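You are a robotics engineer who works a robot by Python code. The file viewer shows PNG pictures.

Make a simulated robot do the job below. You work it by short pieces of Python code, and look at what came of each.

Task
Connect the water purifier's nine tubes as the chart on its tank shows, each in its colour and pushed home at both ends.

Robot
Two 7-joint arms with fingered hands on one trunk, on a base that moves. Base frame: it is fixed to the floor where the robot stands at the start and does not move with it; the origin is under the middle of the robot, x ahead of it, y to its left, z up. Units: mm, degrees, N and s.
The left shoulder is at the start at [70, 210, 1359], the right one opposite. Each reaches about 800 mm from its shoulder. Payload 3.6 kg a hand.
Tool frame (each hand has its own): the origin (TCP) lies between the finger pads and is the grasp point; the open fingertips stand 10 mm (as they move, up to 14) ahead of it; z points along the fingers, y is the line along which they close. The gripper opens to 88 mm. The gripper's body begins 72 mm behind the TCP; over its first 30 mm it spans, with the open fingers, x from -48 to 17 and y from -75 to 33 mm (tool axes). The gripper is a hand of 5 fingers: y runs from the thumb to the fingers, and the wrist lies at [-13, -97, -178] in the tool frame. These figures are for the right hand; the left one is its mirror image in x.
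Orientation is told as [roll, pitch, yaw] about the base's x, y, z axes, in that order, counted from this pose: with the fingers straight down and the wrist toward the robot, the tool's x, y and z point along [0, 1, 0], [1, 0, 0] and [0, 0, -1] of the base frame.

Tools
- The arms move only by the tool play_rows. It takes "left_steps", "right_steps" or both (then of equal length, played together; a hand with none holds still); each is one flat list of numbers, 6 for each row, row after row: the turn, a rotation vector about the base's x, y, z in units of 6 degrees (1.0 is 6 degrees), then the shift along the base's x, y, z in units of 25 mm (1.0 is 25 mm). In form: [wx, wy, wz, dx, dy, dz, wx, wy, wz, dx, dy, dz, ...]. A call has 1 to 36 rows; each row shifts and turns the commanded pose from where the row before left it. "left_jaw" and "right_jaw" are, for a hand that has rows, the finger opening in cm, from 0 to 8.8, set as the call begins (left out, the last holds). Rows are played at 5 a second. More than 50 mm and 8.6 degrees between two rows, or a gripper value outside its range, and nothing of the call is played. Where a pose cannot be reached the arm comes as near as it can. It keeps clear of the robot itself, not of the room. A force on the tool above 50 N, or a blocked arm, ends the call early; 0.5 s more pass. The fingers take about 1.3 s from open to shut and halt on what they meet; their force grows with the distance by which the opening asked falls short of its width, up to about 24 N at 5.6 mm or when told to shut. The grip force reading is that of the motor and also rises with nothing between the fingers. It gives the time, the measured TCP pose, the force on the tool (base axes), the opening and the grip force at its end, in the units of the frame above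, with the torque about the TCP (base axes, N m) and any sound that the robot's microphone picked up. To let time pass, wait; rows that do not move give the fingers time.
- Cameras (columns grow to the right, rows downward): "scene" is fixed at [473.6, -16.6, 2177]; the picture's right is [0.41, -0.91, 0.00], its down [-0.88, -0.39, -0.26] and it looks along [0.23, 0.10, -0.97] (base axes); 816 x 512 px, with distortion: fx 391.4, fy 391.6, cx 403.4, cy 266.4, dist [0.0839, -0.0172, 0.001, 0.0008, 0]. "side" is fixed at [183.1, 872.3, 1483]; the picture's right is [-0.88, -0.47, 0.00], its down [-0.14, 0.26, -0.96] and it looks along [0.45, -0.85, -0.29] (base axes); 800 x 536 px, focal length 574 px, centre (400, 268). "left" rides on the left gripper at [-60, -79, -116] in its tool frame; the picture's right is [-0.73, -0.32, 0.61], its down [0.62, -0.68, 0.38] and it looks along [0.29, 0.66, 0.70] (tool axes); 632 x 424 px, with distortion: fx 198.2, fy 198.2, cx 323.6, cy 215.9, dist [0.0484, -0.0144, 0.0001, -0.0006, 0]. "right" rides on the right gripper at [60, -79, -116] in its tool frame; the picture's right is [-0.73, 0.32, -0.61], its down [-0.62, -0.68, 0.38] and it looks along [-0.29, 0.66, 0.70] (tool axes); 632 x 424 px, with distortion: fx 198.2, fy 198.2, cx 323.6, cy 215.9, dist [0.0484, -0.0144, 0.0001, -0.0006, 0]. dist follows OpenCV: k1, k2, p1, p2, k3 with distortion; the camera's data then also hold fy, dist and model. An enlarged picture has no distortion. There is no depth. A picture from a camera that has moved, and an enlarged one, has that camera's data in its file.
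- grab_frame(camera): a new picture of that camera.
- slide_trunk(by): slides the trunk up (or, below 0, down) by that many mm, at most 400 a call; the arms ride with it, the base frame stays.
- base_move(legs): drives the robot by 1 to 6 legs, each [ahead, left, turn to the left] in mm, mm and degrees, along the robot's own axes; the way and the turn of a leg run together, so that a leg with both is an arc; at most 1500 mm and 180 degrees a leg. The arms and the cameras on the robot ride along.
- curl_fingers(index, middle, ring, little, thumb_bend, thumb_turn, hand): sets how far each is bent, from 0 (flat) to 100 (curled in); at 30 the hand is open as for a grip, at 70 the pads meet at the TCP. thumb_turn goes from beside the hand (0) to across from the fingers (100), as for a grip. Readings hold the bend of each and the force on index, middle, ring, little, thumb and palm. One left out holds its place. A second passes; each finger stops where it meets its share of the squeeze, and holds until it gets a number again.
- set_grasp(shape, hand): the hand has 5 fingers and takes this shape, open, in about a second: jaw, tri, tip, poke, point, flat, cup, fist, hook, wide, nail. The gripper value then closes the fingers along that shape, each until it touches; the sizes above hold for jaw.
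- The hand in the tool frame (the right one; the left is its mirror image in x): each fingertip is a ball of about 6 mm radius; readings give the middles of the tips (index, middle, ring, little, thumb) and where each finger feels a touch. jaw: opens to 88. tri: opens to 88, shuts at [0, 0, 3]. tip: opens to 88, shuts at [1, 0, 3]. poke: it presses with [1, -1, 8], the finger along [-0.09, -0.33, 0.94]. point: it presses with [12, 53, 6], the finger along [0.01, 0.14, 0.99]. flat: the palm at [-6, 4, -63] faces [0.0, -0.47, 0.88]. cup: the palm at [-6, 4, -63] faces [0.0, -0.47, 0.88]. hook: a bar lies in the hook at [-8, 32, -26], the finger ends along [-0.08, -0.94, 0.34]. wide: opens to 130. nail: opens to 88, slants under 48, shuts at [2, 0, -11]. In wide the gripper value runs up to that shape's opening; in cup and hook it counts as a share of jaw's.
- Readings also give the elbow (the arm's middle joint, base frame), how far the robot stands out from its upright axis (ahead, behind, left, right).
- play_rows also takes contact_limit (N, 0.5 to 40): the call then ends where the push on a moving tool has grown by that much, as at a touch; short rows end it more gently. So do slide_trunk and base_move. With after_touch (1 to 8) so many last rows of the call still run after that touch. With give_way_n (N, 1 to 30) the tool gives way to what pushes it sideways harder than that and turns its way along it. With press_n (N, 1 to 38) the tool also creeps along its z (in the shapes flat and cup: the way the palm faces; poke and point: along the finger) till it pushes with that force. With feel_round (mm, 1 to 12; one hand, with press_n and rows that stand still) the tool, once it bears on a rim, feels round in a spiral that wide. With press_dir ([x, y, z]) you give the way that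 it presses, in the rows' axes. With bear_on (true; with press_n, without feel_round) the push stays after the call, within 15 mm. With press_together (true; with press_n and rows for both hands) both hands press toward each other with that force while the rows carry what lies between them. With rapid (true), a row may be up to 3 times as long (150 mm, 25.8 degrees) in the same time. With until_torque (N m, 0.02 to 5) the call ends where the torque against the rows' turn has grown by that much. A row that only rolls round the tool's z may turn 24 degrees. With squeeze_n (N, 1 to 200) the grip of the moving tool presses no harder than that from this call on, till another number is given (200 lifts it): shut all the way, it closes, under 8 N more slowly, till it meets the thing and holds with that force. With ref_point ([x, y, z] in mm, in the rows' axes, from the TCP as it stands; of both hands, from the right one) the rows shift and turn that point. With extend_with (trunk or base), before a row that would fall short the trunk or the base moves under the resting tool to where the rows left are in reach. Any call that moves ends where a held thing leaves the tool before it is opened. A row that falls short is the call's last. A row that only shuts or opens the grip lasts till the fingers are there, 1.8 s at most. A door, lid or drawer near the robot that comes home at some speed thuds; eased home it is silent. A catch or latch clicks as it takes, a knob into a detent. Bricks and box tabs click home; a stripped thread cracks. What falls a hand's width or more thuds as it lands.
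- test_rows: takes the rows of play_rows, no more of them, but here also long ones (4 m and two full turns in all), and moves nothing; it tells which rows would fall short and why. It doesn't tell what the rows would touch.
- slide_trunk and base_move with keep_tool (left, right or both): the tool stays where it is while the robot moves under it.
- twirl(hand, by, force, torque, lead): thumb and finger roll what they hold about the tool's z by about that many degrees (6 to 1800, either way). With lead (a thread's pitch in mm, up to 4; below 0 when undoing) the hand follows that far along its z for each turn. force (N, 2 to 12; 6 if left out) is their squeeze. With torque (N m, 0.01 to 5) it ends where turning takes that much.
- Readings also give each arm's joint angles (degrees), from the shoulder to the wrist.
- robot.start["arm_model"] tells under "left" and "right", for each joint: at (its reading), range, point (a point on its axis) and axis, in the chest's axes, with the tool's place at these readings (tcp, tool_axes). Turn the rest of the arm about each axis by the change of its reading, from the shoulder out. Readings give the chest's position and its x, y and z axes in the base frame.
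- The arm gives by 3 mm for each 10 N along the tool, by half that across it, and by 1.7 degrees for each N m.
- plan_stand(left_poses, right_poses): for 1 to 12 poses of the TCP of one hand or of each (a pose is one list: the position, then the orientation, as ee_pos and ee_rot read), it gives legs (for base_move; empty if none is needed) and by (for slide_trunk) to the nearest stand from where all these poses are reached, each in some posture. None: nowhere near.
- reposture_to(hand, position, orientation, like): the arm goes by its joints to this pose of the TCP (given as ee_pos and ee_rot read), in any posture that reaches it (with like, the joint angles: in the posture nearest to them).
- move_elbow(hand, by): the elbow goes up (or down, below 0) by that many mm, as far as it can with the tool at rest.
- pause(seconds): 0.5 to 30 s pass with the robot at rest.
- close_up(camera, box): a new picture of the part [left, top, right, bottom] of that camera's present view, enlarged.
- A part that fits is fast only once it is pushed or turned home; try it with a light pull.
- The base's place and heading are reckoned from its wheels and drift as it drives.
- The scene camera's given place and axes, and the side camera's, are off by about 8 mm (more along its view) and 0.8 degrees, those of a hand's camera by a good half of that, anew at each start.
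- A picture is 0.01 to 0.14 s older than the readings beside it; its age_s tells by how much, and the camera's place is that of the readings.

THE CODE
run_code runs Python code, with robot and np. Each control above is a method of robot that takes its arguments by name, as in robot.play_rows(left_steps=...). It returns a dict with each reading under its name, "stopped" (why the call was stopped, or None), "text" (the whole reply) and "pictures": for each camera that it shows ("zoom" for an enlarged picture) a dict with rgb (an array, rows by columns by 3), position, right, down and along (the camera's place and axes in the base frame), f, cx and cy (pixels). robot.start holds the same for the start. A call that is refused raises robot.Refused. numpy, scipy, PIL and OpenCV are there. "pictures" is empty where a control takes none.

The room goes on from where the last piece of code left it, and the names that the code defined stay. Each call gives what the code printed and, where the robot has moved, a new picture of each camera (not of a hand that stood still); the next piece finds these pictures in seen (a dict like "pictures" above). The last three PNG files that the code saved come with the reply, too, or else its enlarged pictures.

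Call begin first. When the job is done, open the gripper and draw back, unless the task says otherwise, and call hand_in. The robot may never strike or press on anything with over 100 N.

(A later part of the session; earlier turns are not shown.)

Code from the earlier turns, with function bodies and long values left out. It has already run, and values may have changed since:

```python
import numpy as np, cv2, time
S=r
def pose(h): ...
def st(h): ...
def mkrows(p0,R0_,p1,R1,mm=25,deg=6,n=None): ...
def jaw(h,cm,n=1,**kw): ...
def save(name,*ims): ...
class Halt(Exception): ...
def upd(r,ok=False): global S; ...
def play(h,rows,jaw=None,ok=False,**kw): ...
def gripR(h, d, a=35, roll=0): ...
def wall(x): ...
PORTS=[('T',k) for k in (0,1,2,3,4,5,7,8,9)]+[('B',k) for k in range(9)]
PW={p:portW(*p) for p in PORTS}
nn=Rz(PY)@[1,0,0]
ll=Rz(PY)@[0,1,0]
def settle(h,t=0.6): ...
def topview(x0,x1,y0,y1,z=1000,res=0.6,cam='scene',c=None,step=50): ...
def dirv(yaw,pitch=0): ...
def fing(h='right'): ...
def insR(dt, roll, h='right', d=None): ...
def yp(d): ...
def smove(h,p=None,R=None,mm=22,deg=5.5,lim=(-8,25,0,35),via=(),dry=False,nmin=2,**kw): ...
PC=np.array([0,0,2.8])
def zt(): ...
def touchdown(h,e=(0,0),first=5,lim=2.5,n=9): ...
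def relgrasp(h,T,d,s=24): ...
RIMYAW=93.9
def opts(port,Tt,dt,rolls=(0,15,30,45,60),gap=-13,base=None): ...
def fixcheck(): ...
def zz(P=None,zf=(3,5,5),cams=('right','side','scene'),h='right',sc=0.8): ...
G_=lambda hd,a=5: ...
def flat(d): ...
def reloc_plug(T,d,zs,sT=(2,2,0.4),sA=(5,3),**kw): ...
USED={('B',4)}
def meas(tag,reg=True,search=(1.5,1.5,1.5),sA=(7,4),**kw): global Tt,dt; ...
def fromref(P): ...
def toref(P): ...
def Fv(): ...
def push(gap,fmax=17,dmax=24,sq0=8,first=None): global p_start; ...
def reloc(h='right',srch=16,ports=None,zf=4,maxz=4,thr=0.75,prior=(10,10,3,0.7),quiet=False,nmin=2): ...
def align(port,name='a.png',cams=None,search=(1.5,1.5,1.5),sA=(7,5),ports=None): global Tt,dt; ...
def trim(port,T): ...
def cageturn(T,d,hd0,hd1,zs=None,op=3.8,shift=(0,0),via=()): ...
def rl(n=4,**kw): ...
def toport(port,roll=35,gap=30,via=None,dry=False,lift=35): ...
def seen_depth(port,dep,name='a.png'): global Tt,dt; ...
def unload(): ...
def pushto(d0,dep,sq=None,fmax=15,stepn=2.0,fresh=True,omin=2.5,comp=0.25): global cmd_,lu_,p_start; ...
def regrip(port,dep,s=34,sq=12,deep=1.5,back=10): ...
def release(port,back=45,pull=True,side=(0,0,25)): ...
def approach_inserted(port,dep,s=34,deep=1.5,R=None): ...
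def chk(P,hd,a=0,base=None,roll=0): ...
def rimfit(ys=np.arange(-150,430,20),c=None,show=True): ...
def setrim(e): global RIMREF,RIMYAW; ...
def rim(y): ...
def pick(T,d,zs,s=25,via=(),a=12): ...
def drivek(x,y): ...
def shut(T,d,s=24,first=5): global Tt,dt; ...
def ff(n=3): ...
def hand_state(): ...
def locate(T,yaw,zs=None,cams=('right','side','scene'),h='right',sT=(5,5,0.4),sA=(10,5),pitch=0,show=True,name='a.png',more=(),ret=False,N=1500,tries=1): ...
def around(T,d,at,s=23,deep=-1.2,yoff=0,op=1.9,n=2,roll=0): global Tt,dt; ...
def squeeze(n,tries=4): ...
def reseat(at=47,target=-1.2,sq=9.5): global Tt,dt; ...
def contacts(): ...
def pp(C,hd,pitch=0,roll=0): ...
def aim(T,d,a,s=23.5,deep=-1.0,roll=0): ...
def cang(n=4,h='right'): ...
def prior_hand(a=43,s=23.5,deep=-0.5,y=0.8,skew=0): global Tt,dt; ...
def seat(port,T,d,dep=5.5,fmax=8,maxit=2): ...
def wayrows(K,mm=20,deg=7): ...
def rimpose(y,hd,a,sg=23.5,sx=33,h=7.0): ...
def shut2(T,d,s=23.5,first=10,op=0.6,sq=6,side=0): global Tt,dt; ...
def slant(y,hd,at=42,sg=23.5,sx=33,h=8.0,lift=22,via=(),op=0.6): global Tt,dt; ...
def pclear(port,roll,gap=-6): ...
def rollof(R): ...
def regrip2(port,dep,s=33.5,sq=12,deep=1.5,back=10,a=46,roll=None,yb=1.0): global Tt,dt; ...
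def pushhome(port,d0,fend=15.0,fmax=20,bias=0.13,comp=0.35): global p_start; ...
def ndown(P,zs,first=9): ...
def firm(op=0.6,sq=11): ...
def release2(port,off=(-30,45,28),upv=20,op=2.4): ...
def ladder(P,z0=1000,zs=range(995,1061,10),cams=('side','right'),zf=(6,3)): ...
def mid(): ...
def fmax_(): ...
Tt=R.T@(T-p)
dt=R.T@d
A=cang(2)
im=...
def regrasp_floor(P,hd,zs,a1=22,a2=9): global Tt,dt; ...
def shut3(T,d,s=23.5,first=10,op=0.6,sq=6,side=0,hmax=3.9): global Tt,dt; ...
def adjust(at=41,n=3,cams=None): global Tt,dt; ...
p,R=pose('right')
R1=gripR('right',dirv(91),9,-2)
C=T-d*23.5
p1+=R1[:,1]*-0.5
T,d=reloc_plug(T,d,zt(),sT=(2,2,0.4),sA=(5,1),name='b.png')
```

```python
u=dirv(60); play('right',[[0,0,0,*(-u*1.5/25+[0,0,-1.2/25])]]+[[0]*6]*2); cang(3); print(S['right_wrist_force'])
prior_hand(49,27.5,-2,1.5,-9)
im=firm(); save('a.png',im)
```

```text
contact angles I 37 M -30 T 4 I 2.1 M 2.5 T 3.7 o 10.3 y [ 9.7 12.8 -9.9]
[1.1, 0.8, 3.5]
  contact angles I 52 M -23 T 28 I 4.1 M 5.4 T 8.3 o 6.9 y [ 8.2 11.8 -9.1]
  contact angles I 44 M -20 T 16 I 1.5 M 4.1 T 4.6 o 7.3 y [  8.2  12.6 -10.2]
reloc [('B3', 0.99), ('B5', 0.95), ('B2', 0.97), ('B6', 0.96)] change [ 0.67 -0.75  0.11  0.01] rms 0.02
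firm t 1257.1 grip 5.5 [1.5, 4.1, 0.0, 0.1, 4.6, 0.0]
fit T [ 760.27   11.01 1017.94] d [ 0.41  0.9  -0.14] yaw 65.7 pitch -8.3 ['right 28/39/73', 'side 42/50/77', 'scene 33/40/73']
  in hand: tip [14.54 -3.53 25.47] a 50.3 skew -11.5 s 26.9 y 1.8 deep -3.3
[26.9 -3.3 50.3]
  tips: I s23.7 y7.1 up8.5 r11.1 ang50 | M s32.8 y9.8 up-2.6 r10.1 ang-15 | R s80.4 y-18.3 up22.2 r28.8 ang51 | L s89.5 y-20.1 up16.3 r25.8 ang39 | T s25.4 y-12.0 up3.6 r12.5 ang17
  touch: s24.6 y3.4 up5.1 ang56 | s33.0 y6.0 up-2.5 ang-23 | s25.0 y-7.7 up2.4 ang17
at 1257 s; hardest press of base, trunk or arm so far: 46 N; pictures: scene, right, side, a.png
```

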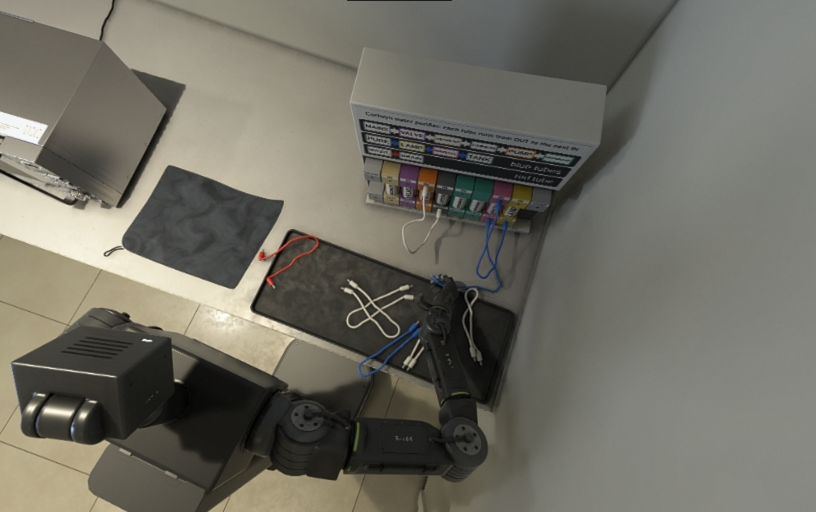

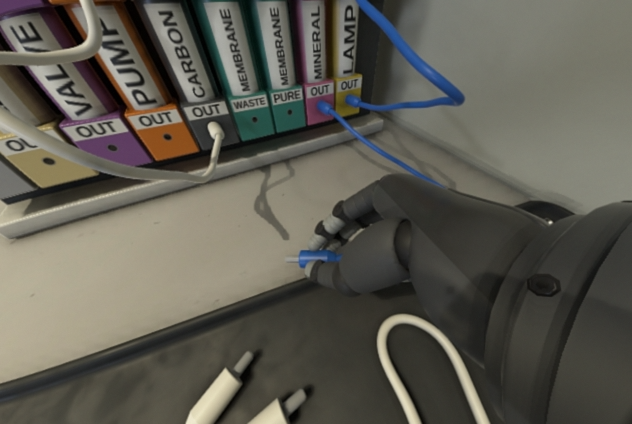

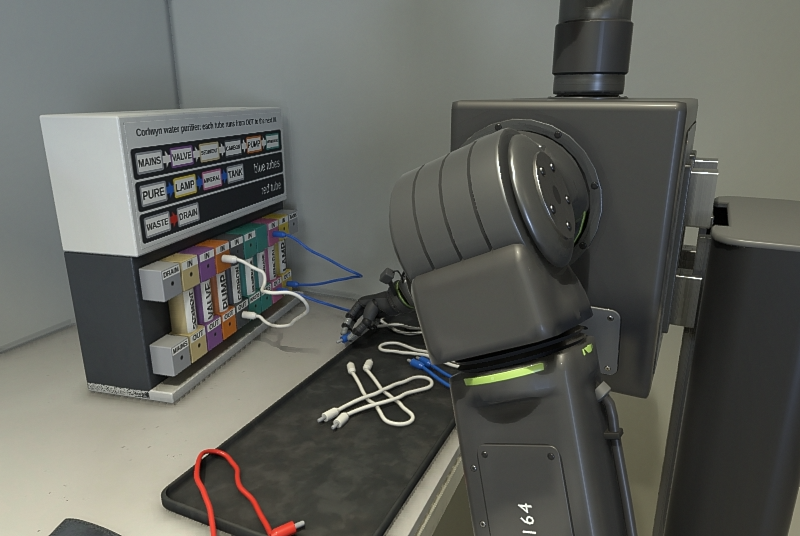

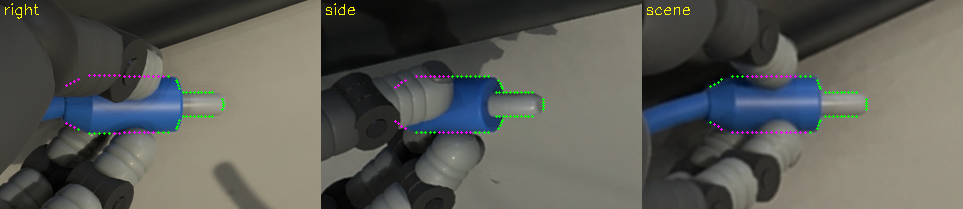

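```python
def deepen(target=-0.8,y=None,sq=3.5):
    global Tt,dt
    p,R=pose('right'); s_,dp,a_=hand_state(); y=(p+R@PC)[1] if y is None else y
    R1=insR(dt,0,d=dirv(RIMYAW)); p1=rim(y)+[-0.5,0,7+2.5]-R1@(Tt-dt*s_)
    smove('right',p1,R1,via=[(p1+[0,0,3],R1)],mm=10); ims=[]
    for k in range(3):
        ims.append(meas('on rim',search=(1.2,1.2,1.2),sA=(5,5))); s_,dp,a_=hand_state(); p,R=pose('right'); C=p+R@(Tt-dt*s_); e=C-rim(C[1]); h=e[2]-7
        print('  state',np.round([s_,dp,a_],1),'plug',np.round(yp(R@dt),1),'centre-rim',e); A=cang(3)
        if dp>target-0.8 or k==2: break
        dz=min(1.8,target-dp); play('right',[[0,0,0,-(e[0]+0.5)/25*(h>0.5),0,-max(0,h)/25]]+[[0,0,0,0,0,-dz/25]]+[[0]*6]*2,0.6,squeeze_n=sq); Tt=Tt+R.T@np.array([0,0,dz*0.8])
    return np.vstack(ims)
save('a.png',deepen())
```

```text
reloc [('B2', 0.98)] change [-0.47  0.97  0.9  -0.  ] rms 0.00
on rim t 1259.3 grip 2.0 [1.0, 2.6, 0.0, 0.0, 2.3, 0.0]
fit T [ 742.45   16.07 1018.86] d [0.   1.   0.06] yaw 89.8 pitch 3.2 ['right 27/39/73', 'side 50/57/69', 'scene 36/38/77']
  in hand: tip [14.84 -3.93 25.37] a 47.2 skew -8.8 s 26.9 y 0.2 deep -4.5
  state [26.9 -4.1 47.2] plug [89.8  3.2] centre-rim [-0.66 -0.    9.5 ]
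  contact angles I 48 M -32 T 17 I 0.4 M 2.4 T 2.3 o 4.9 y [  7.5  12.  -11.2]
reloc [('B5', 0.96), ('B3', 0.98), ('B2', 0.97)] change [ 0.46 -0.69 -1.02 -0.02] rms 0.03
on rim t 1261.7 grip 0.0 [1.4, 2.2, 0.1, 0.0, 2.9, 0.0]
fit T [ 742.5    15.25 1013.91] d [ 0.03  1.   -0.01] yaw 88.1 pitch -0.5 ['right 23/34/73', 'side 48/53/69', 'scene 36/39/77']
  in hand: tip [13.73 -2.48 26.31] a 50.9 skew -7.1 s 27.0 y 0.9 deep -4.2
  state [27.  -3.9 50.9] plug [88.1 -0.5] centre-rim [-1.78  0.    7.28]
  contact angles I 55 M -13 T 20 I 1.3 M 2.3 T 2.9 o 5.7 y [  7.5  12.1 -11.2]
reloc [('B6', 0.95), ('B3', 0.99), ('B2', 0.98)] change [-0.9  -0.52  0.28  0.04] rms 0.04
on rim t 1263.2 grip 0.5 [2.4, 2.0, 0.0, 0.4, 3.6, 0.0]
fit T [ 741.87   14.64 1014.23] d [ 0.03  1.   -0.  ] yaw 88.4 pitch -0.2 ['right 29/29/73', 'side 46/52/69', 'scene 35/38/77']
  in hand: tip [12.5  -2.79 24.37] a 50.5 skew -7.4 s 24.8 y 0.4 deep -4.1
  state [24.8 -3.8 50.5] plug [88.4 -0.2] centre-rim [-1.39 -0.01  7.21]
  contact angles I 56 M -11 T 9 I 2.3 M 2.1 T 3.5 o 5.7 y [  7.6  12.1 -11.2]
at 1264 s; hardest press of base, trunk or arm so far: 46 N; pictures: scene, right, side, a.png
```

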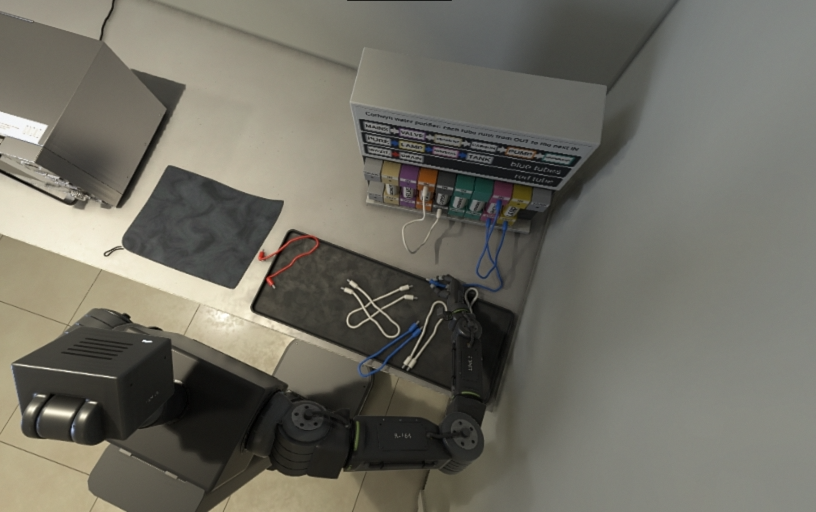

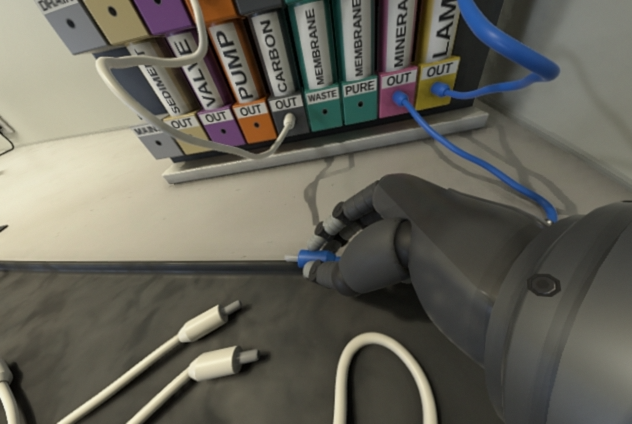

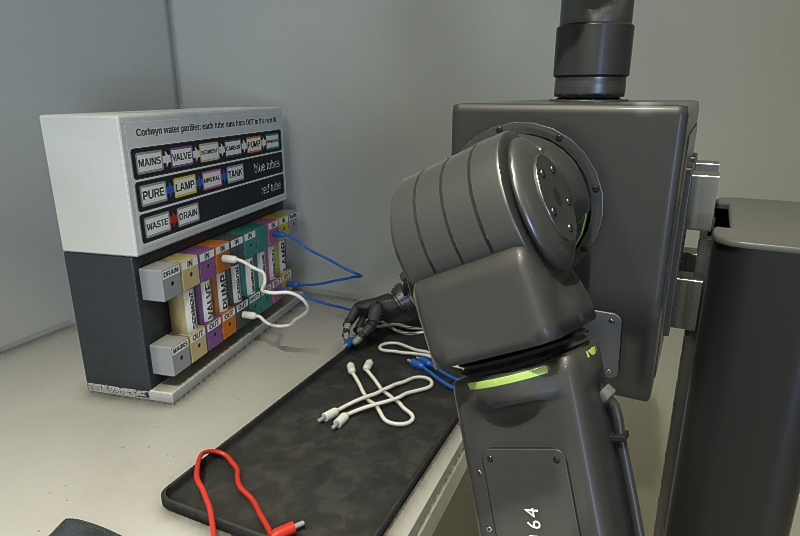

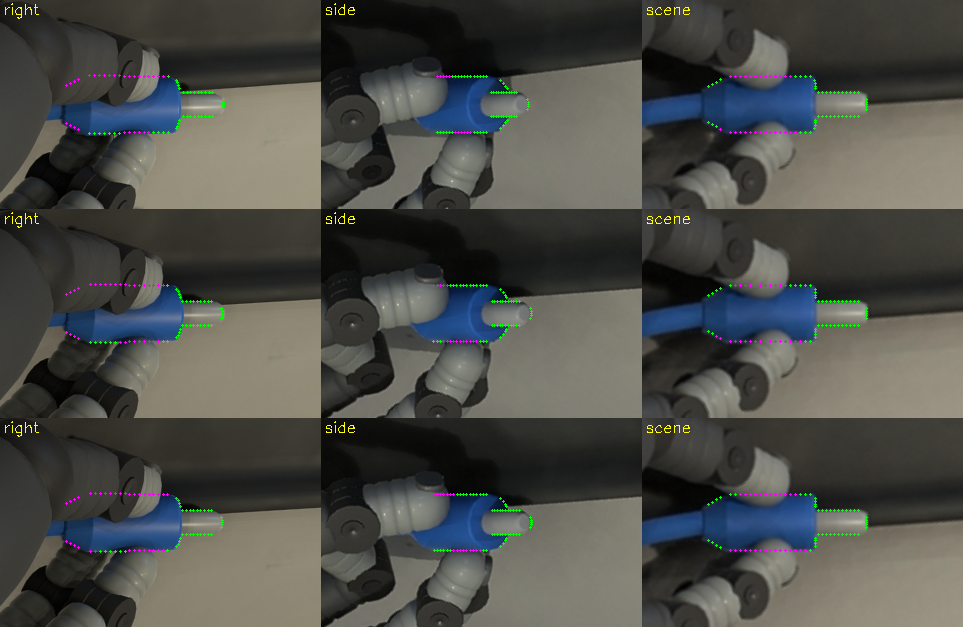

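```python
p,R=pose('right'); s_,dp,a_=hand_state(); C=p+R@(Tt-dt*24); d=R@dt; T=p+R@Tt
R1=gripR('right',dirv(yp(d)[0]-3),43,0); p1=C+[0,0,1.0]-R1@(PC+[0,0.8,0]); print(p1-p)
play('right',[[0]*6]*2+mkrows(p,R,p1,R1,n=3)+[[0]*6]*2,1.25,squeeze_n=6); fing(); print(pose('right')[0]-p1)
p,R=pose('right'); Tt=R.T@(T-p); dt=R.T@d
im=meas('loose',search=(1.5,1.5,1.5),sA=(6,6)); print(np.round(hand_state(),1)); contacts(); save('a.png',im)
p,R=pose('right'); C=p+R@(Tt-dt*24); print(C-rim(C[1]),yp(R@dt))
```

```text
[-0.16  1.01 -2.82]
  tips [[6.7, 11.2, 3.3], [-6.6, 11.3, 2.8], [0.4, -12.1, 3.3]] touch [[6.3, 5.4, 3.1], [-7.9, 5.9, 2.9], [1.7, -6.6, 1.5]] f [0.9, 0.8, 0.0, 0.0, 1.1, 0.0] open 9.4 grip 1.1 t 1267.1
[ 0.06 -0.51 -3.18]
reloc [('B5', 0.97), ('B6', 0.96), ('B3', 0.99), ('B2', 0.97)] change [ 0.9   0.17 -0.2   0.06] rms 0.06
loose t 1267.1 grip 1.1 [0.9, 0.8, 0.0, 0.0, 1.1, 0.0]
fit T [ 737.59   15.26 1019.05] d [-0.16  0.98  0.14] yaw 99.6 pitch 8.0 ['right 38/51/77', 'side 55/55/64', 'scene 53/57/77']
  in hand: tip [22.71 -4.99 14.72] a 35.0 skew -14.3 s 25.9 y 1.4 deep 3.3
[25.9  3.4 35. ]
  tips: I s23.1 y10.8 up0.2 r10.8 ang1 | M s33.9 y8.2 up-7.1 r10.8 ang-41 | R s70.1 y-18.7 up27.6 r33.3 ang56 | L s80.2 y-21.8 up26.9 r34.6 ang51 | T s22.3 y-13.0 up-3.5 r13.5 ang-15
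  touch: s22.1 y5.1 up0.1 ang1 | s33.6 y2.7 up-7.9 ang-71 | s23.6 y-7.7 up-1.2 ang-9
[-2.09 -0.02  8.78] (99.55805684524698, 8.00594622792427)
at 1267 s; hardest press of base, trunk or arm so far: 46 N; pictures: scene, right, side, a.png
```

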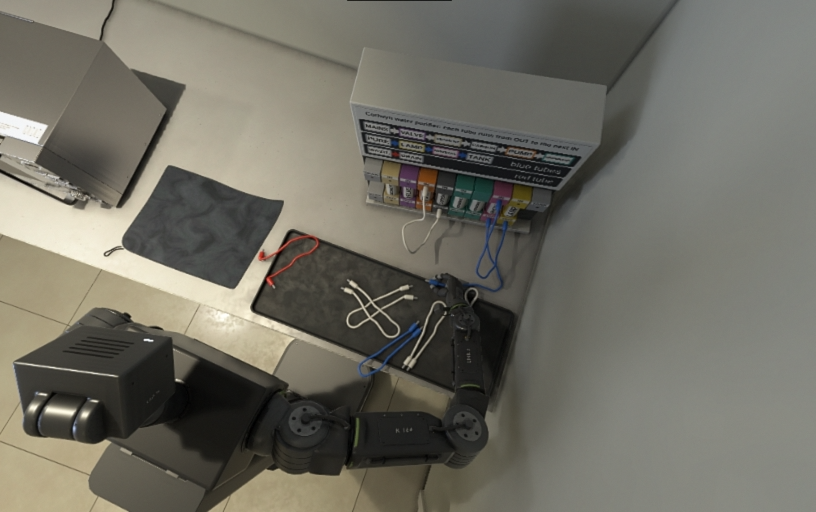

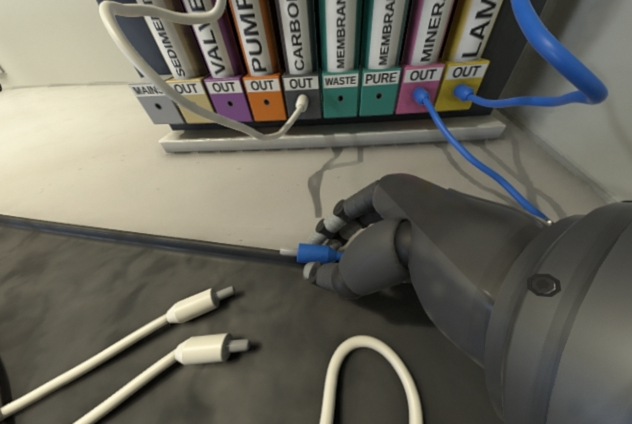

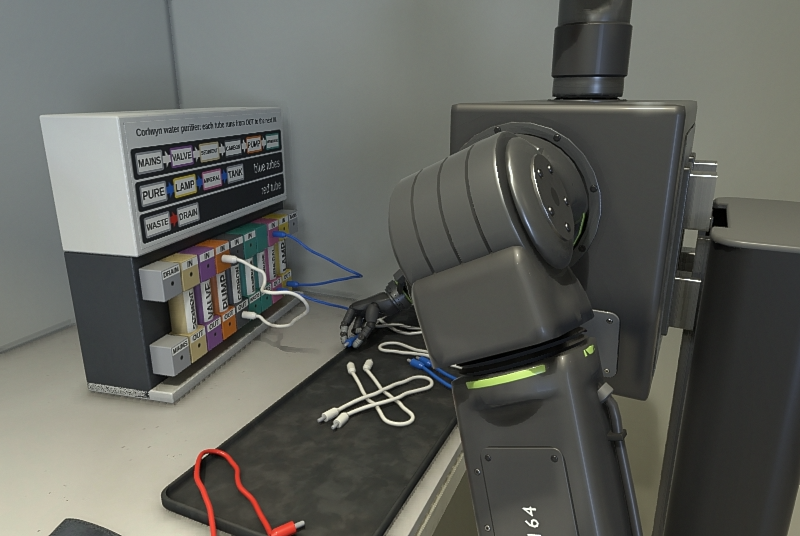

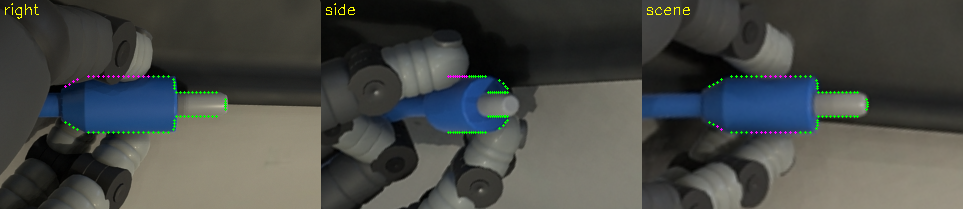

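```python
p,R=pose('right'); T=p+R@Tt
play('right',[[0]*6]*2+[[0,0,0,0,0.5/25,1.7/25]]*2+[[0]*6]*2,1.6); fing(); print(pose('right')[0]-p)
p,R=pose('right'); prior_hand(42,25,0,1,-12)
im=meas('loose',search=(1.5,1.5,1.5),sA=(8,6)); print(np.round(hand_state(),1)); contacts(); save('a.png',im)
p,R=pose('right'); C=p+R@(Tt-dt*24); print(C-rim(C[1]),yp(R@dt))
```

```text
tips [[6.6, 13.8, 3.1], [-7.9, 13.6, 3.9], [0.1, -14.1, 3.0]] touch [] f [0.0, 0.0, 0.0, 0.0, 0.0, 0.1] open 13.6 grip 0.1 t 1269.2
[-0.9 -0.6  2.3]
reloc [('B6', 0.96), ('B2', 0.97)] change [ 0.36  0.23  0.15 -0.02] rms 0.03
loose t 1269.2 grip 0.1 [0.0, 0.0, 0.0, 0.0, 0.0, 0.1]
fit T [ 735.01   14.51 1018.93] d [-0.24  0.96  0.13] yaw 104.0 pitch 7.7 ['right 38/52/77', 'side 55/58/64', 'scene 67/69/77']
  in hand: tip [20.83 -6.64 16.31] a 35.2 skew -18.7 s 25.6 y 1.6 deep 1.0
[25.6  1.2 35.2]
  tips: I s24.8 y13.2 up2.6 r13.4 ang11 | M s35.5 y9.4 up-6.4 r11.4 ang-35 | R s67.0 y-22.2 up27.5 r35.4 ang51 | L s77.1 y-26.8 up26.1 r37.4 ang44 | T s20.9 y-15.0 up-1.1 r15.0 ang-4
  touch: 
[-3.17 -0.02  8.63] (103.97521801117476, 7.6962653023133925)
at 1269 s; hardest press of base, trunk or arm so far: 46 N; pictures: scene, right, side, a.png
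```

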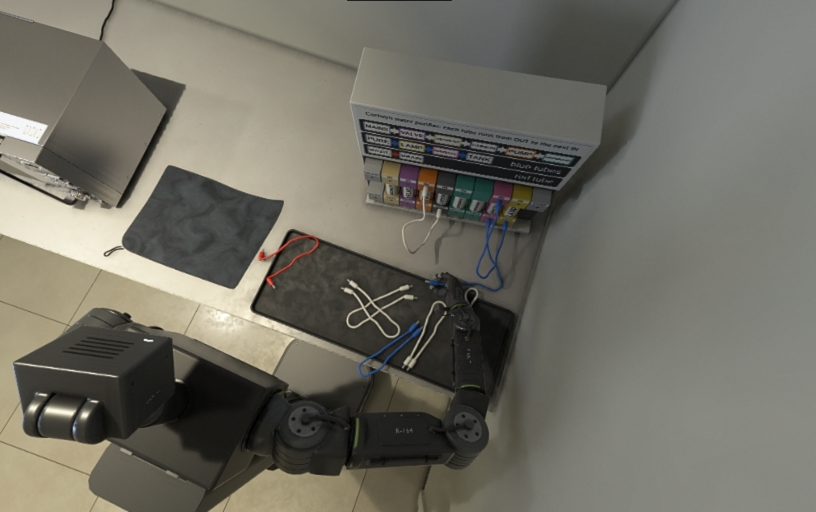

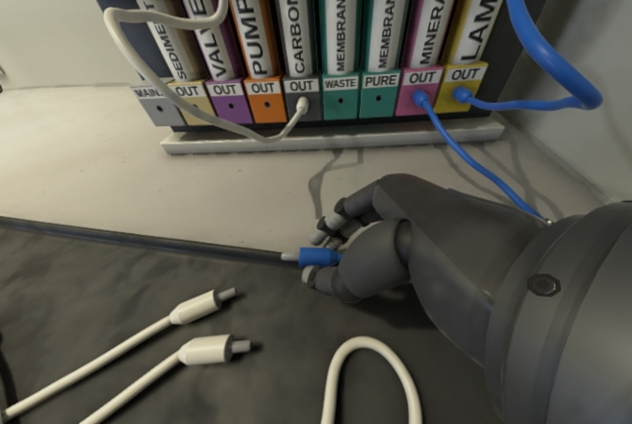

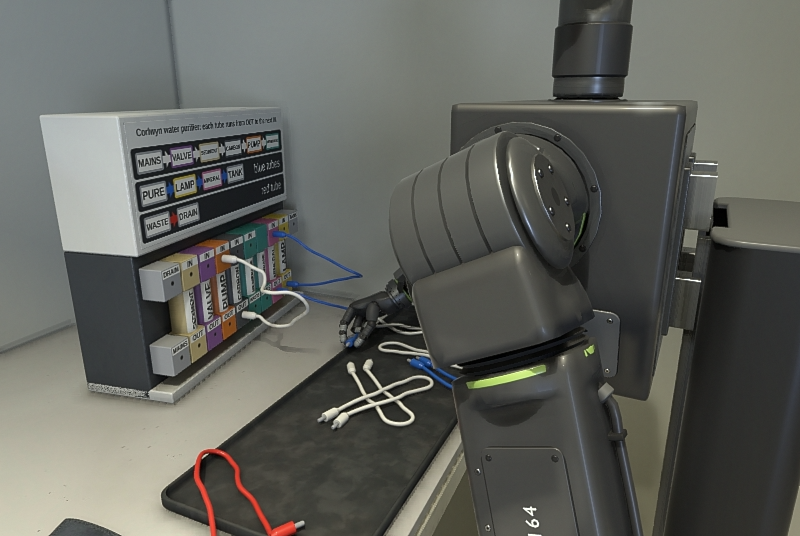

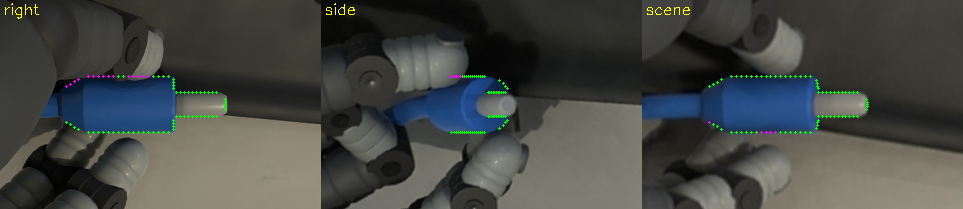

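```python
p,R=pose('right'); T=p+R@Tt; d=R@dt
pg,Rg=aim(T,dirv(yp(d)[0]-4,yp(d)[1]),39,s=24,deep=-0.6); pg=pg+(T-d*24)-(T-dirv(yp(d)[0]-4,yp(d)[1])*24)-Rg[:,1]*1.0; print(pg-p)
smove('right',pg,Rg,mm=3,deg=3,nmin=4); play('right',[[0]*6]*2); print(pose('right')[0]-pg,ff())
p,R=pose('right'); Tt=R.T@(T-p); dt=R.T@d
im=meas('loose',search=(1.5,1.5,1.5),sA=(8,6)); s_,dp,a_=hand_state(); print(np.round(hand_state(),1)); contacts(); save('a.png',im)
if -1.8<dp<0.6 and a_>33:
    play('right',[[0]*6]*4,0.6,squeeze_n=10); cang(3)
    play('right',[[0,0,0,0,0,5/25]]*2+[[0]*6]); cang(2)
    im2=meas('firm',search=(1.2,1.2,1.2),sA=(8,8)); print(np.round(hand_state(),1)); contacts(); save('a.png',np.vstack([im,im2]))
```

```text
[0.74 1.47 1.73]
[0.56 0.03 1.47] I 0.0 M 0.2 T 0.1 o 13.7
reloc [('B5', 0.97), ('B6', 0.96), ('B3', 0.99), ('B2', 0.98)] change [-1.26  0.18 -1.01 -0.06] rms 0.04
loose t 1271.7 grip 0.1 [0.0, 0.2, 0.1, 0.0, 0.1, 0.0]
fit T [ 727.65   12.32 1018.58] d [-0.48  0.87  0.13] yaw 119.2 pitch 7.3 ['right 51/51/77', 'side 41/46/64', 'scene 61/63/77']
  in hand: tip [16.46 -8.79 18.91] a 38.6 skew -19.0 s 24.5 y -0.8 deep -2.3
[24.5 -2.  38.6]
  tips: I s24.0 y15.7 up6.2 r16.8 ang22 | M s34.1 y12.0 up-3.5 r12.5 ang-16 | R s67.3 y-20.4 up28.1 r34.7 ang54 | L s77.3 y-25.0 up26.0 r36.0 ang46 | T s19.8 y-12.4 up2.2 r12.6 ang10
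  touch:
at 1272 s; hardest press of base, trunk or arm so far: 46 N; pictures: scene, right, side, a.png
```

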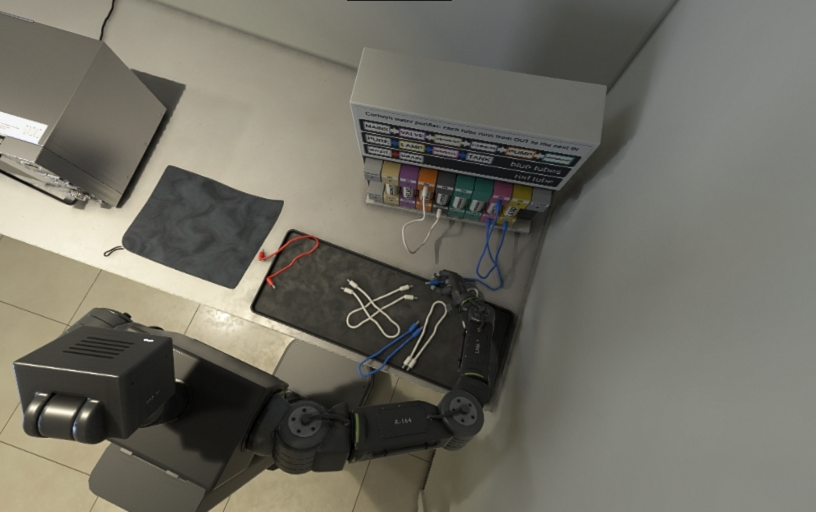

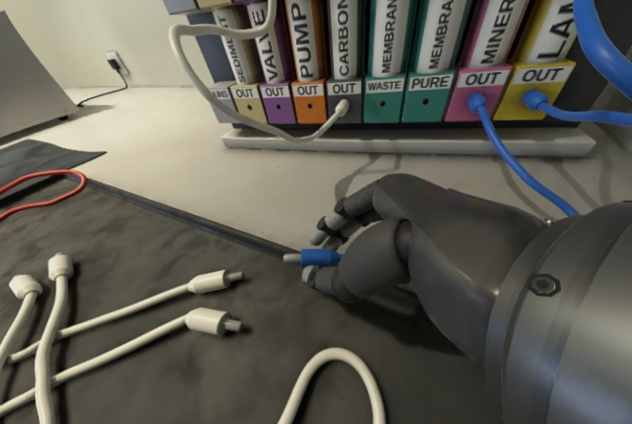

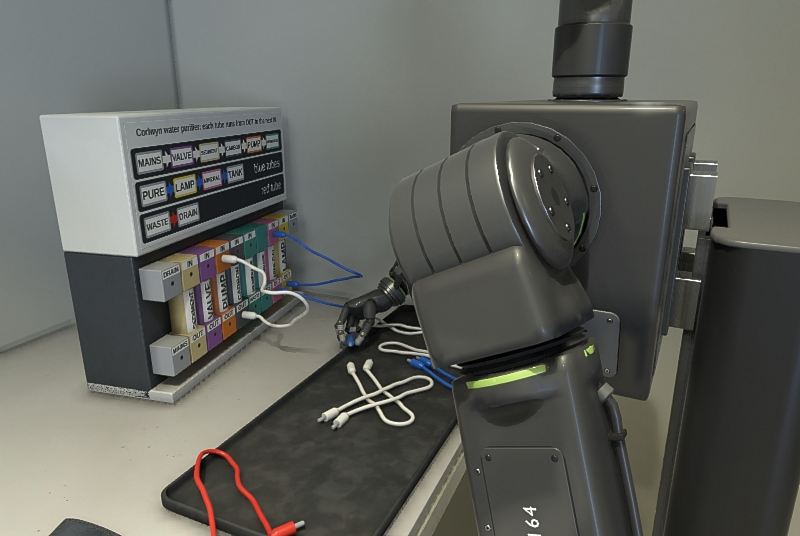

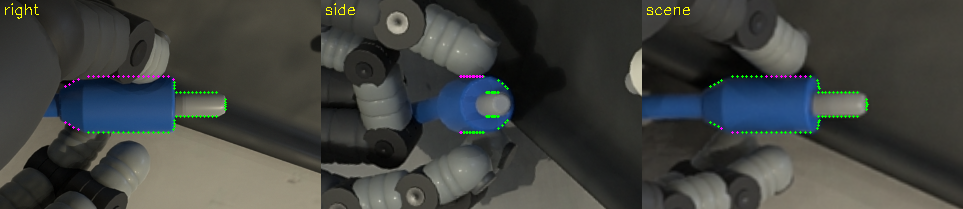

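```python
play('right',[[0,0,0,0,0,-1.3/25]]+[[0]*6]*2); print(ff())
play('right',[[0]*6]*5,0.6,squeeze_n=10); cang(3)
play('right',[[0,0,0,0,0,5/25]]*2+[[0]*6]); cang(2); prior_hand(40,24,-0.7,1,-10)
im2=meas('firm',search=(1.2,1.2,1.2),sA=(8,8)); print(np.round(hand_state(),1)); contacts(); save('a.png',im2)
```

```text
I 0.0 M 0.0 T 0.1 o 13.7
  contact angles I 19 M -33 T 11 I 3.4 M 2.7 T 6.2 o 10.3 y [  9.5   9.9 -10.7]
  contact angles I 13 M -30 T 11 I 3.3 M 2.8 T 6.1 o 10.3 y [  9.5   9.9 -10.7]
reloc [('B6', 0.95), ('B3', 0.99), ('B2', 0.98)] change [-0.45  0.17  0.6   0.05] rms 0.05
firm t 1275.9 grip 6.7 [3.3, 2.8, 0.1, 0.0, 6.1, 0.0]
fit T [ 731.5    13.68 1028.9 ] d [-0.36  0.93  0.1 ] yaw 111.1 pitch 5.9 ['right 43/43/75', 'side 40/40/64', 'scene 51/53/77']
  in hand: tip [18.76 -6.01 17.39] a 40.4 skew -10.9 s 24.4 y -1.4 deep 1.1
[24.4  0.8 40.4]
  tips: I s20.9 y11.8 up3.7 r12.4 ang18 | M s32.2 y10.0 up-6.0 r11.7 ang-31 | R s76.5 y-12.2 up29.3 r31.7 ang67 | L s85.6 y-15.7 up25.9 r30.3 ang59 | T s23.4 y-9.3 up-0.1 r9.3 ang-0
  touch: s21.6 y8.3 up2.7 ang18 | s32.2 y7.1 up-4.4 ang-32 | s22.6 y-5.3 up-0.8 ang-9
at 1277 s; hardest press of base, trunk or arm so far: 46 N; pictures: scene, right, side, a.png
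```

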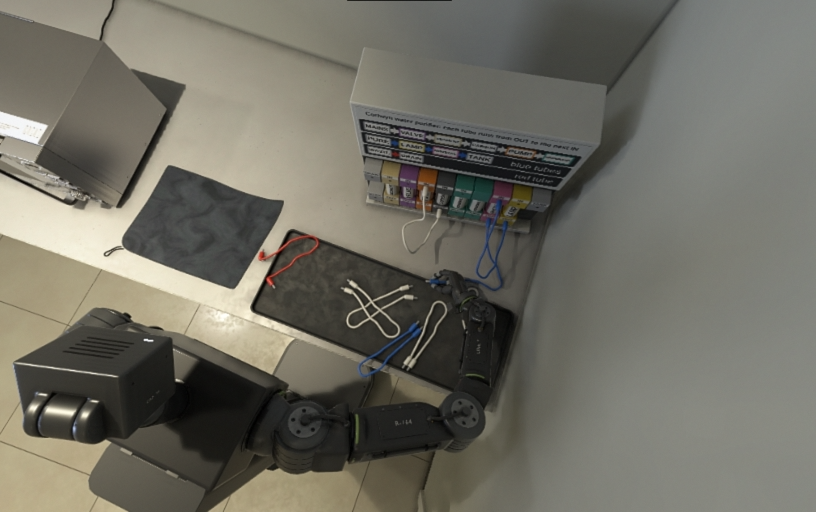

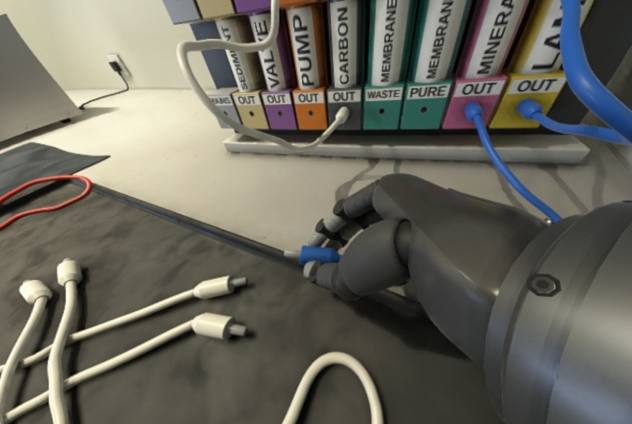

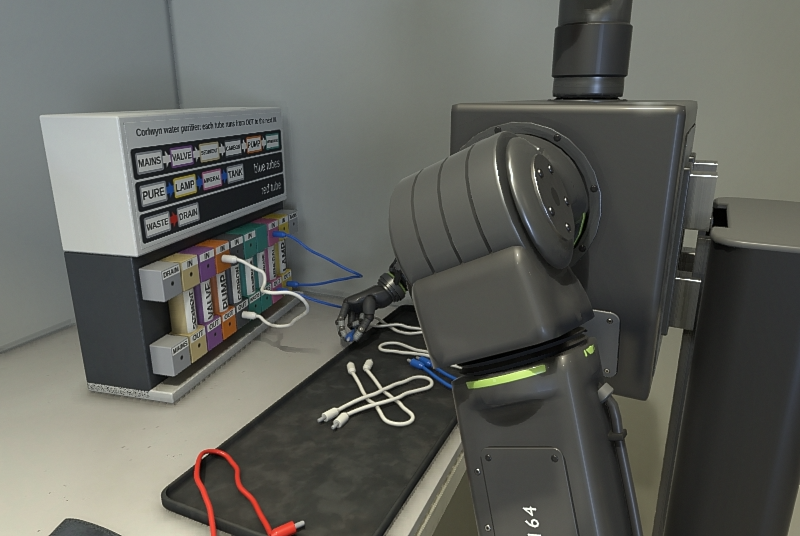

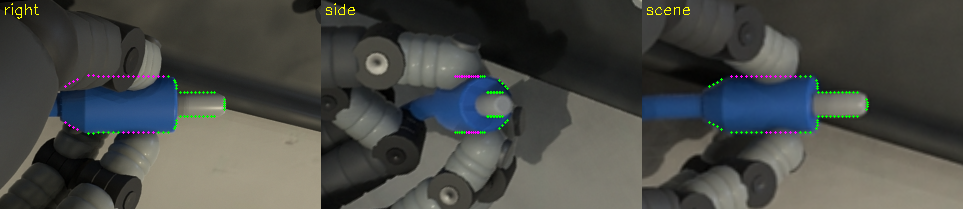

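```python
port=('T',9)
for ro in (-20,-10,0,10,20): print(ro,pclear(port,ro),pclear(port,ro,gap=30))
opts(port,Tt,dt,rolls=(-10,0,10),gap=-8); opts(port,Tt,dt,rolls=(-10,0,10),gap=-8,base=(282,309,0,1400))
print(wall(900),PW[port]); st('right')
p,R=pose('right')
via=[(p+[0,0,30],R),pp([740,-50,1110],75,0,5),pp([775,-110,1175],42,0,3),pp(PW[port]-nn*120+ll*35+[0,0,3],22,0,0)]
toport(port,roll=0,gap=25,via=via,dry=True)
```

```text
-20 [190.17 211.53   7.85  50.58] [190.17 211.53  43.85  44.98]
-10 [189.18 227.02   7.85  48.39] [189.18 227.02  43.85  42.8 ]
0 [187.35 240.38   7.85  43.22] [187.35 240.38  43.85  37.63]
10 [185.71 250.63   7.85  33.31] [185.71 250.63  43.85  27.72]
20 [184.3  250.63   7.85  24.33] [184.3  250.63  43.85  18.74]
-10 [([62, 12, 16, 35, -47, -47, 94], [573, 19, 1285], 33), ([63, 11, 20, 35, 130, 46, -88], [575, 23, 1286], 33)]
0 [([68, 23, -19, 28, -9, -54, 101], [572, -20, 1318], 26), ([69, 13, 24, 28, 136, 49, -92], [582, 11, 1315], 26)]
10 []
-10 [([50, 4, 30, 64, -44, -52, 73], [602, 61, 1222], 27), ([50, 4, 30, 64, 136, 52, -107], [602, 61, 1222], 27)]
0 [([95, 48, -119, 61, 48, -53, 142], [577, -113, 1407], 28), ([95, 48, -119, 61, -132, 53, -38], [577, -113, 1407], 28)]
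10 [([96, 48, -117, 56, 64, -49, 131], [577, -113, 1409], 30), ([96, 48, -117, 56, -116, 49, -49], [577, -113, 1409], 30)]
-276.0 [ 999.66 -183.93 1188.97]
right t 1275.9 p [741.9, -10.4, 1027.3] rot [46.4, 0.0, 10.1] F [-0.3, 0.4, 0.3] M [0.0, -0.01, 0.0] open 10.3 grip 6.7 
   q [52.1, 63.5, -84.5, 70.7, -21.5, 38.5, 138.5] elbow [420.8, -163.8, 1299.2]
rows 26 clear [31.27 75.12 38.85 38.41] margin 1 [  96.69   40.05 -127.58   50.1    58.67  -46.3   138.91] [ 545.09  -88.78 1410.22] right hand would fall short: row 8, 9, 10, 11, 12, 13, 14, 15, 16 (row 8: joint 3, 7 at its end (1 is at the shoulder); short by 3.0 mm and 1.0 degrees; another posture of the arm reaches the last pose; with extend_with the robot looks for a place from which the rows are in reach)
at 1277 s; hardest press of base, trunk or arm so far: 46 N; pictures: scene, side
```

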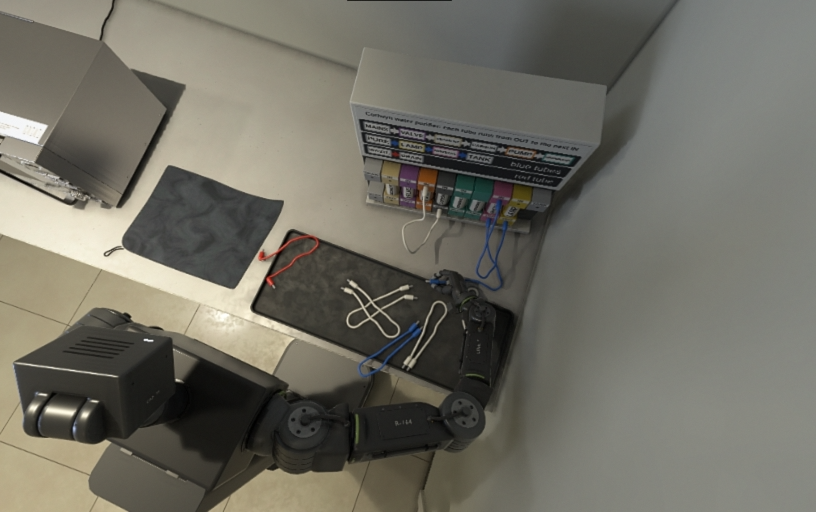

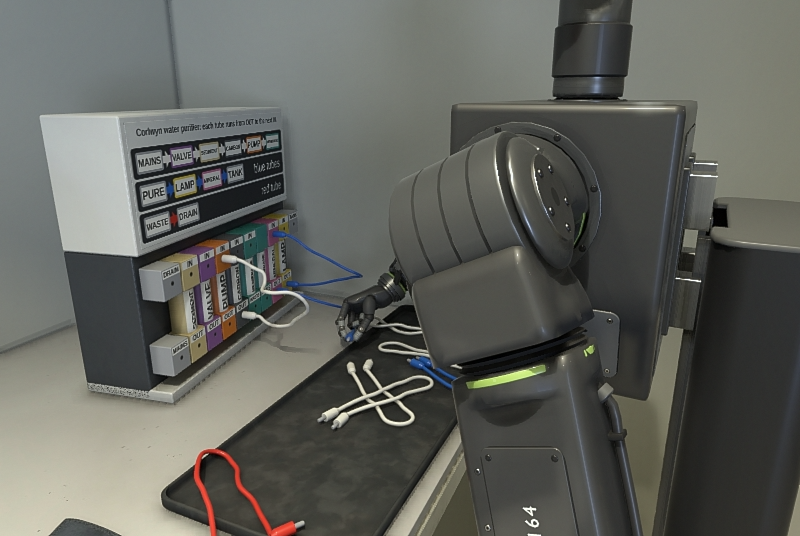

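```python
def trial(K,mm=20,deg=6):
    rows=wayrows(K,mm,deg); t=robot.test_rows(right_steps=[float(x) for r in rows[:36] for x in r])['text'].split('\n')[0]; return len(rows),t[:110]
p,R=pose('right'); C=p+R@(Tt-dt*24)
for pit in (6,-4):
  for ro in (-16,-8,0,8,16):
    K=[(p,R),pp(C+[0,0,10],105,pit,ro*0.6),pp(C+[0,-5,14],85,pit,ro),pp(C+[0,-10,16],65,pit,ro),pp(C+[0,-20,25],48,pit,ro*0.5),pp([775,-110,1175],35,0,3)]
    print(pit,ro,trial(K))
```

```text
6 -16 (22, 'every row is in reach')
6 -8 (21, 'every row is in reach')
6 0 (21, 'every row is in reach')
6 8 (21, 'every row is in reach')
6 16 (22, 'every row is in reach')
-4 -16 (23, 'every row is in reach')
-4 -8 (22, 'every row is in reach')
-4 0 (21, 'every row is in reach')
-4 8 (22, 'every row is in reach')
-4 16 (23, 'right hand would fall short: row 7 (row 7: joint 3, 7 at its end (1 is at the shoulder); short by 2.0 mm and 5')
at 1277 s; hardest press of base, trunk or arm so far: 46 N; pictures: scene, side
```

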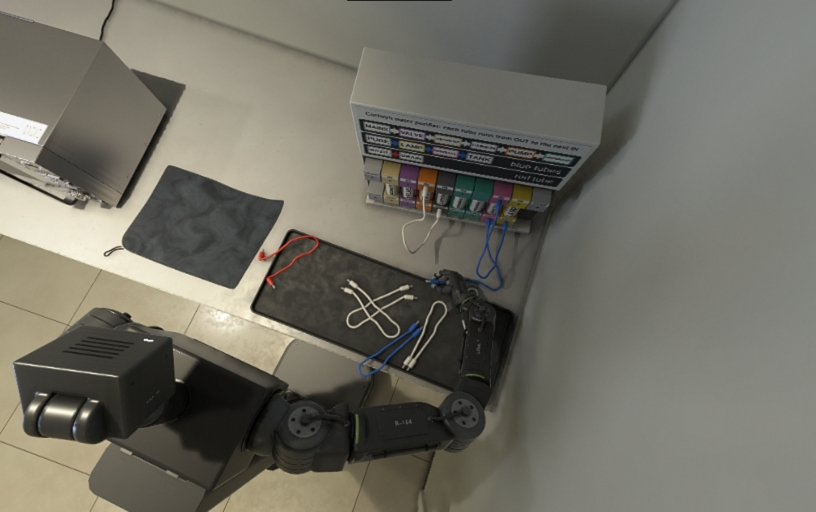

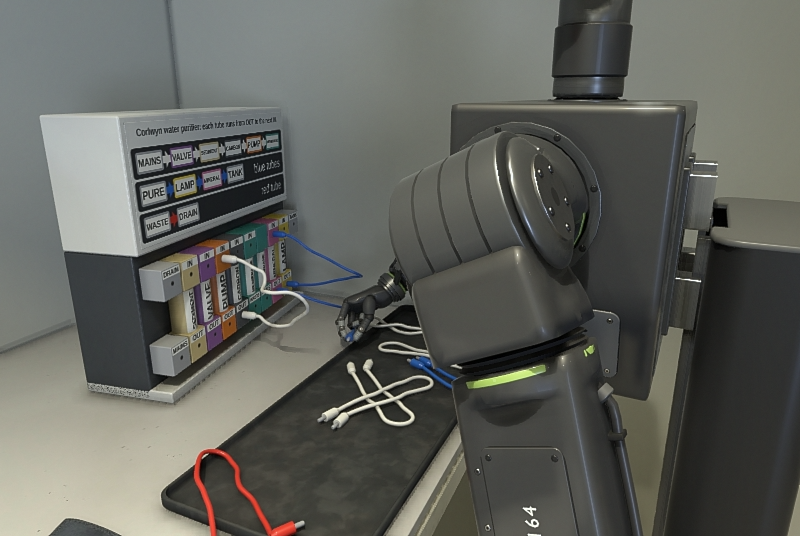

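```python
pit,ro=3,-4
via=[pp(C+[0,0,10],105,pit,ro*0.6),pp(C+[0,-5,14],85,pit,ro),pp(C+[0,-10,16],65,pit,ro),pp(C+[0,-20,25],50,pit,ro*0.5),pp([742,-60,1110],45,0,0)]
smove('right',*pp([790,-120,1180],35,0,3),via=via,mm=20); cang(2); st('right')
drivek(272,309); settle('right'); cang(2)
reloc(srch=14,ports=[q for q in PORTS if q not in USED]); im=meas('carry',search=(1.2,1.2,1.2),sA=(8,8)); print(np.round(hand_state(),1)); save('a.png',im)
save('b.png',*zz([850,-150,1100],zf=(1,3.5,4),sc=1))
```

```text
>> heard: thud
  >> stopped in row 1 (right hand): the held thing left the tool; the commanded pose is now the measured one
Traceback (most recent call last):
  File "code259", line 3, in <module>
    smove('right',*pp([790,-120,1180],35,0,3),via=via,mm=20); cang(2); st('right')
                                                              ~~~~^^^
  File "code196", line 4, in cang
    if k: play(h,[[0]*6])
          ~~~~^^^^^^^^^^^
  File "code9", line 17, in play
    r=upd(robot.play_rows(**a,**kw),ok)
  File "code9", line 11, in upd
    if (r.get('stopped') and not ok) or bad: raise Halt(str(r.get('stopped')))
                                             ^^^^^^^^^^^^^^^^^^^^^^^^^^^^^^^^^
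Halt: stopped in row 1 (right hand): the held thing left the tool; the commanded pose is now the measured one
at 1283 s; hardest press of base, trunk or arm so far: 46 N; pictures: scene, right, side
```

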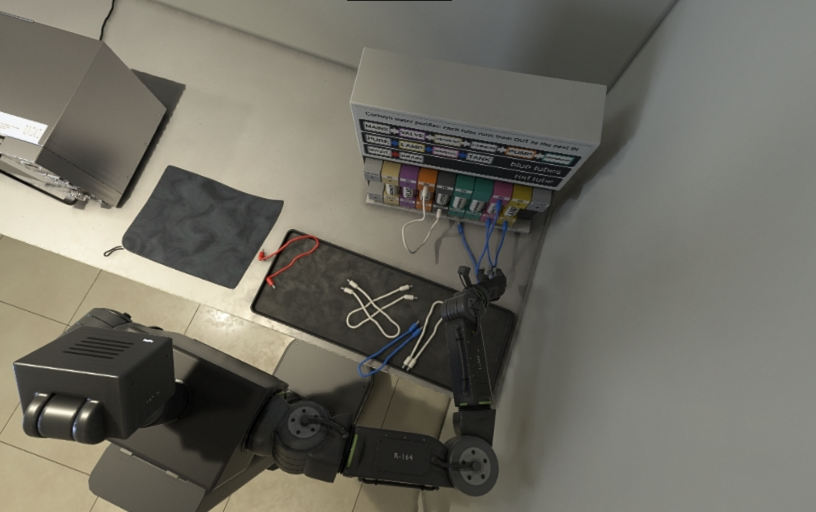

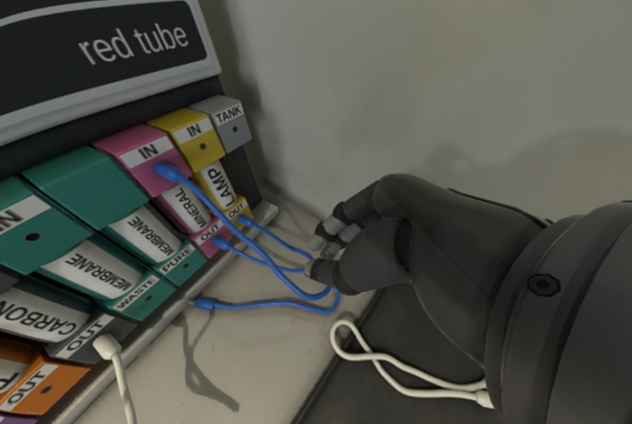

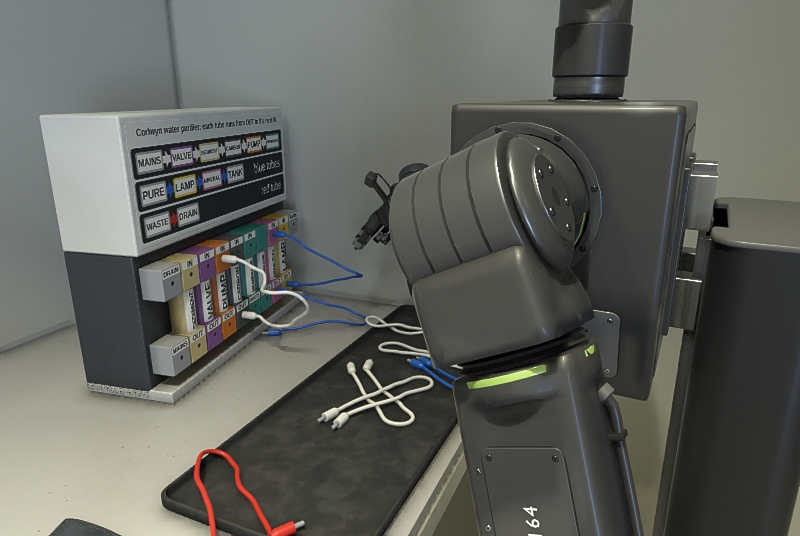

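```python
smove('right',[720,40,1190],G_(55,25)); upd(robot.set_grasp(shape='nail',hand='right')); jaw('right',1.8,3); rl(); st('right')
save('a.png',topview(740,1000,-230,90,z=995,res=0.4,step=20))
ims,pts=ladder((865,-58),z0=995,zs=range(990,1031,10)); save('b.png',*ims)
```

```text
reloc [('T2', 0.96), ('T1', 0.98), ('T0', 0.98)] change [ 0.44  0.62  1.08 -0.02] rms 0.02
right t 1289.0 p [720.9, 39.8, 1190.9] rot [25.0, 0.0, -34.9] F [-0.1, 0.6, 1.1] M [-0.03, -0.01, 0.01] open 17.7 grip 0.1 
   q [55.4, 73.6, -62.6, 129.6, 40.1, -69.8, 103.2] elbow [391.1, -188.8, 1344.9]
at 1289 s; hardest press of base, trunk or arm so far: 46 N; pictures: scene, right, side, a.png, b.png
```

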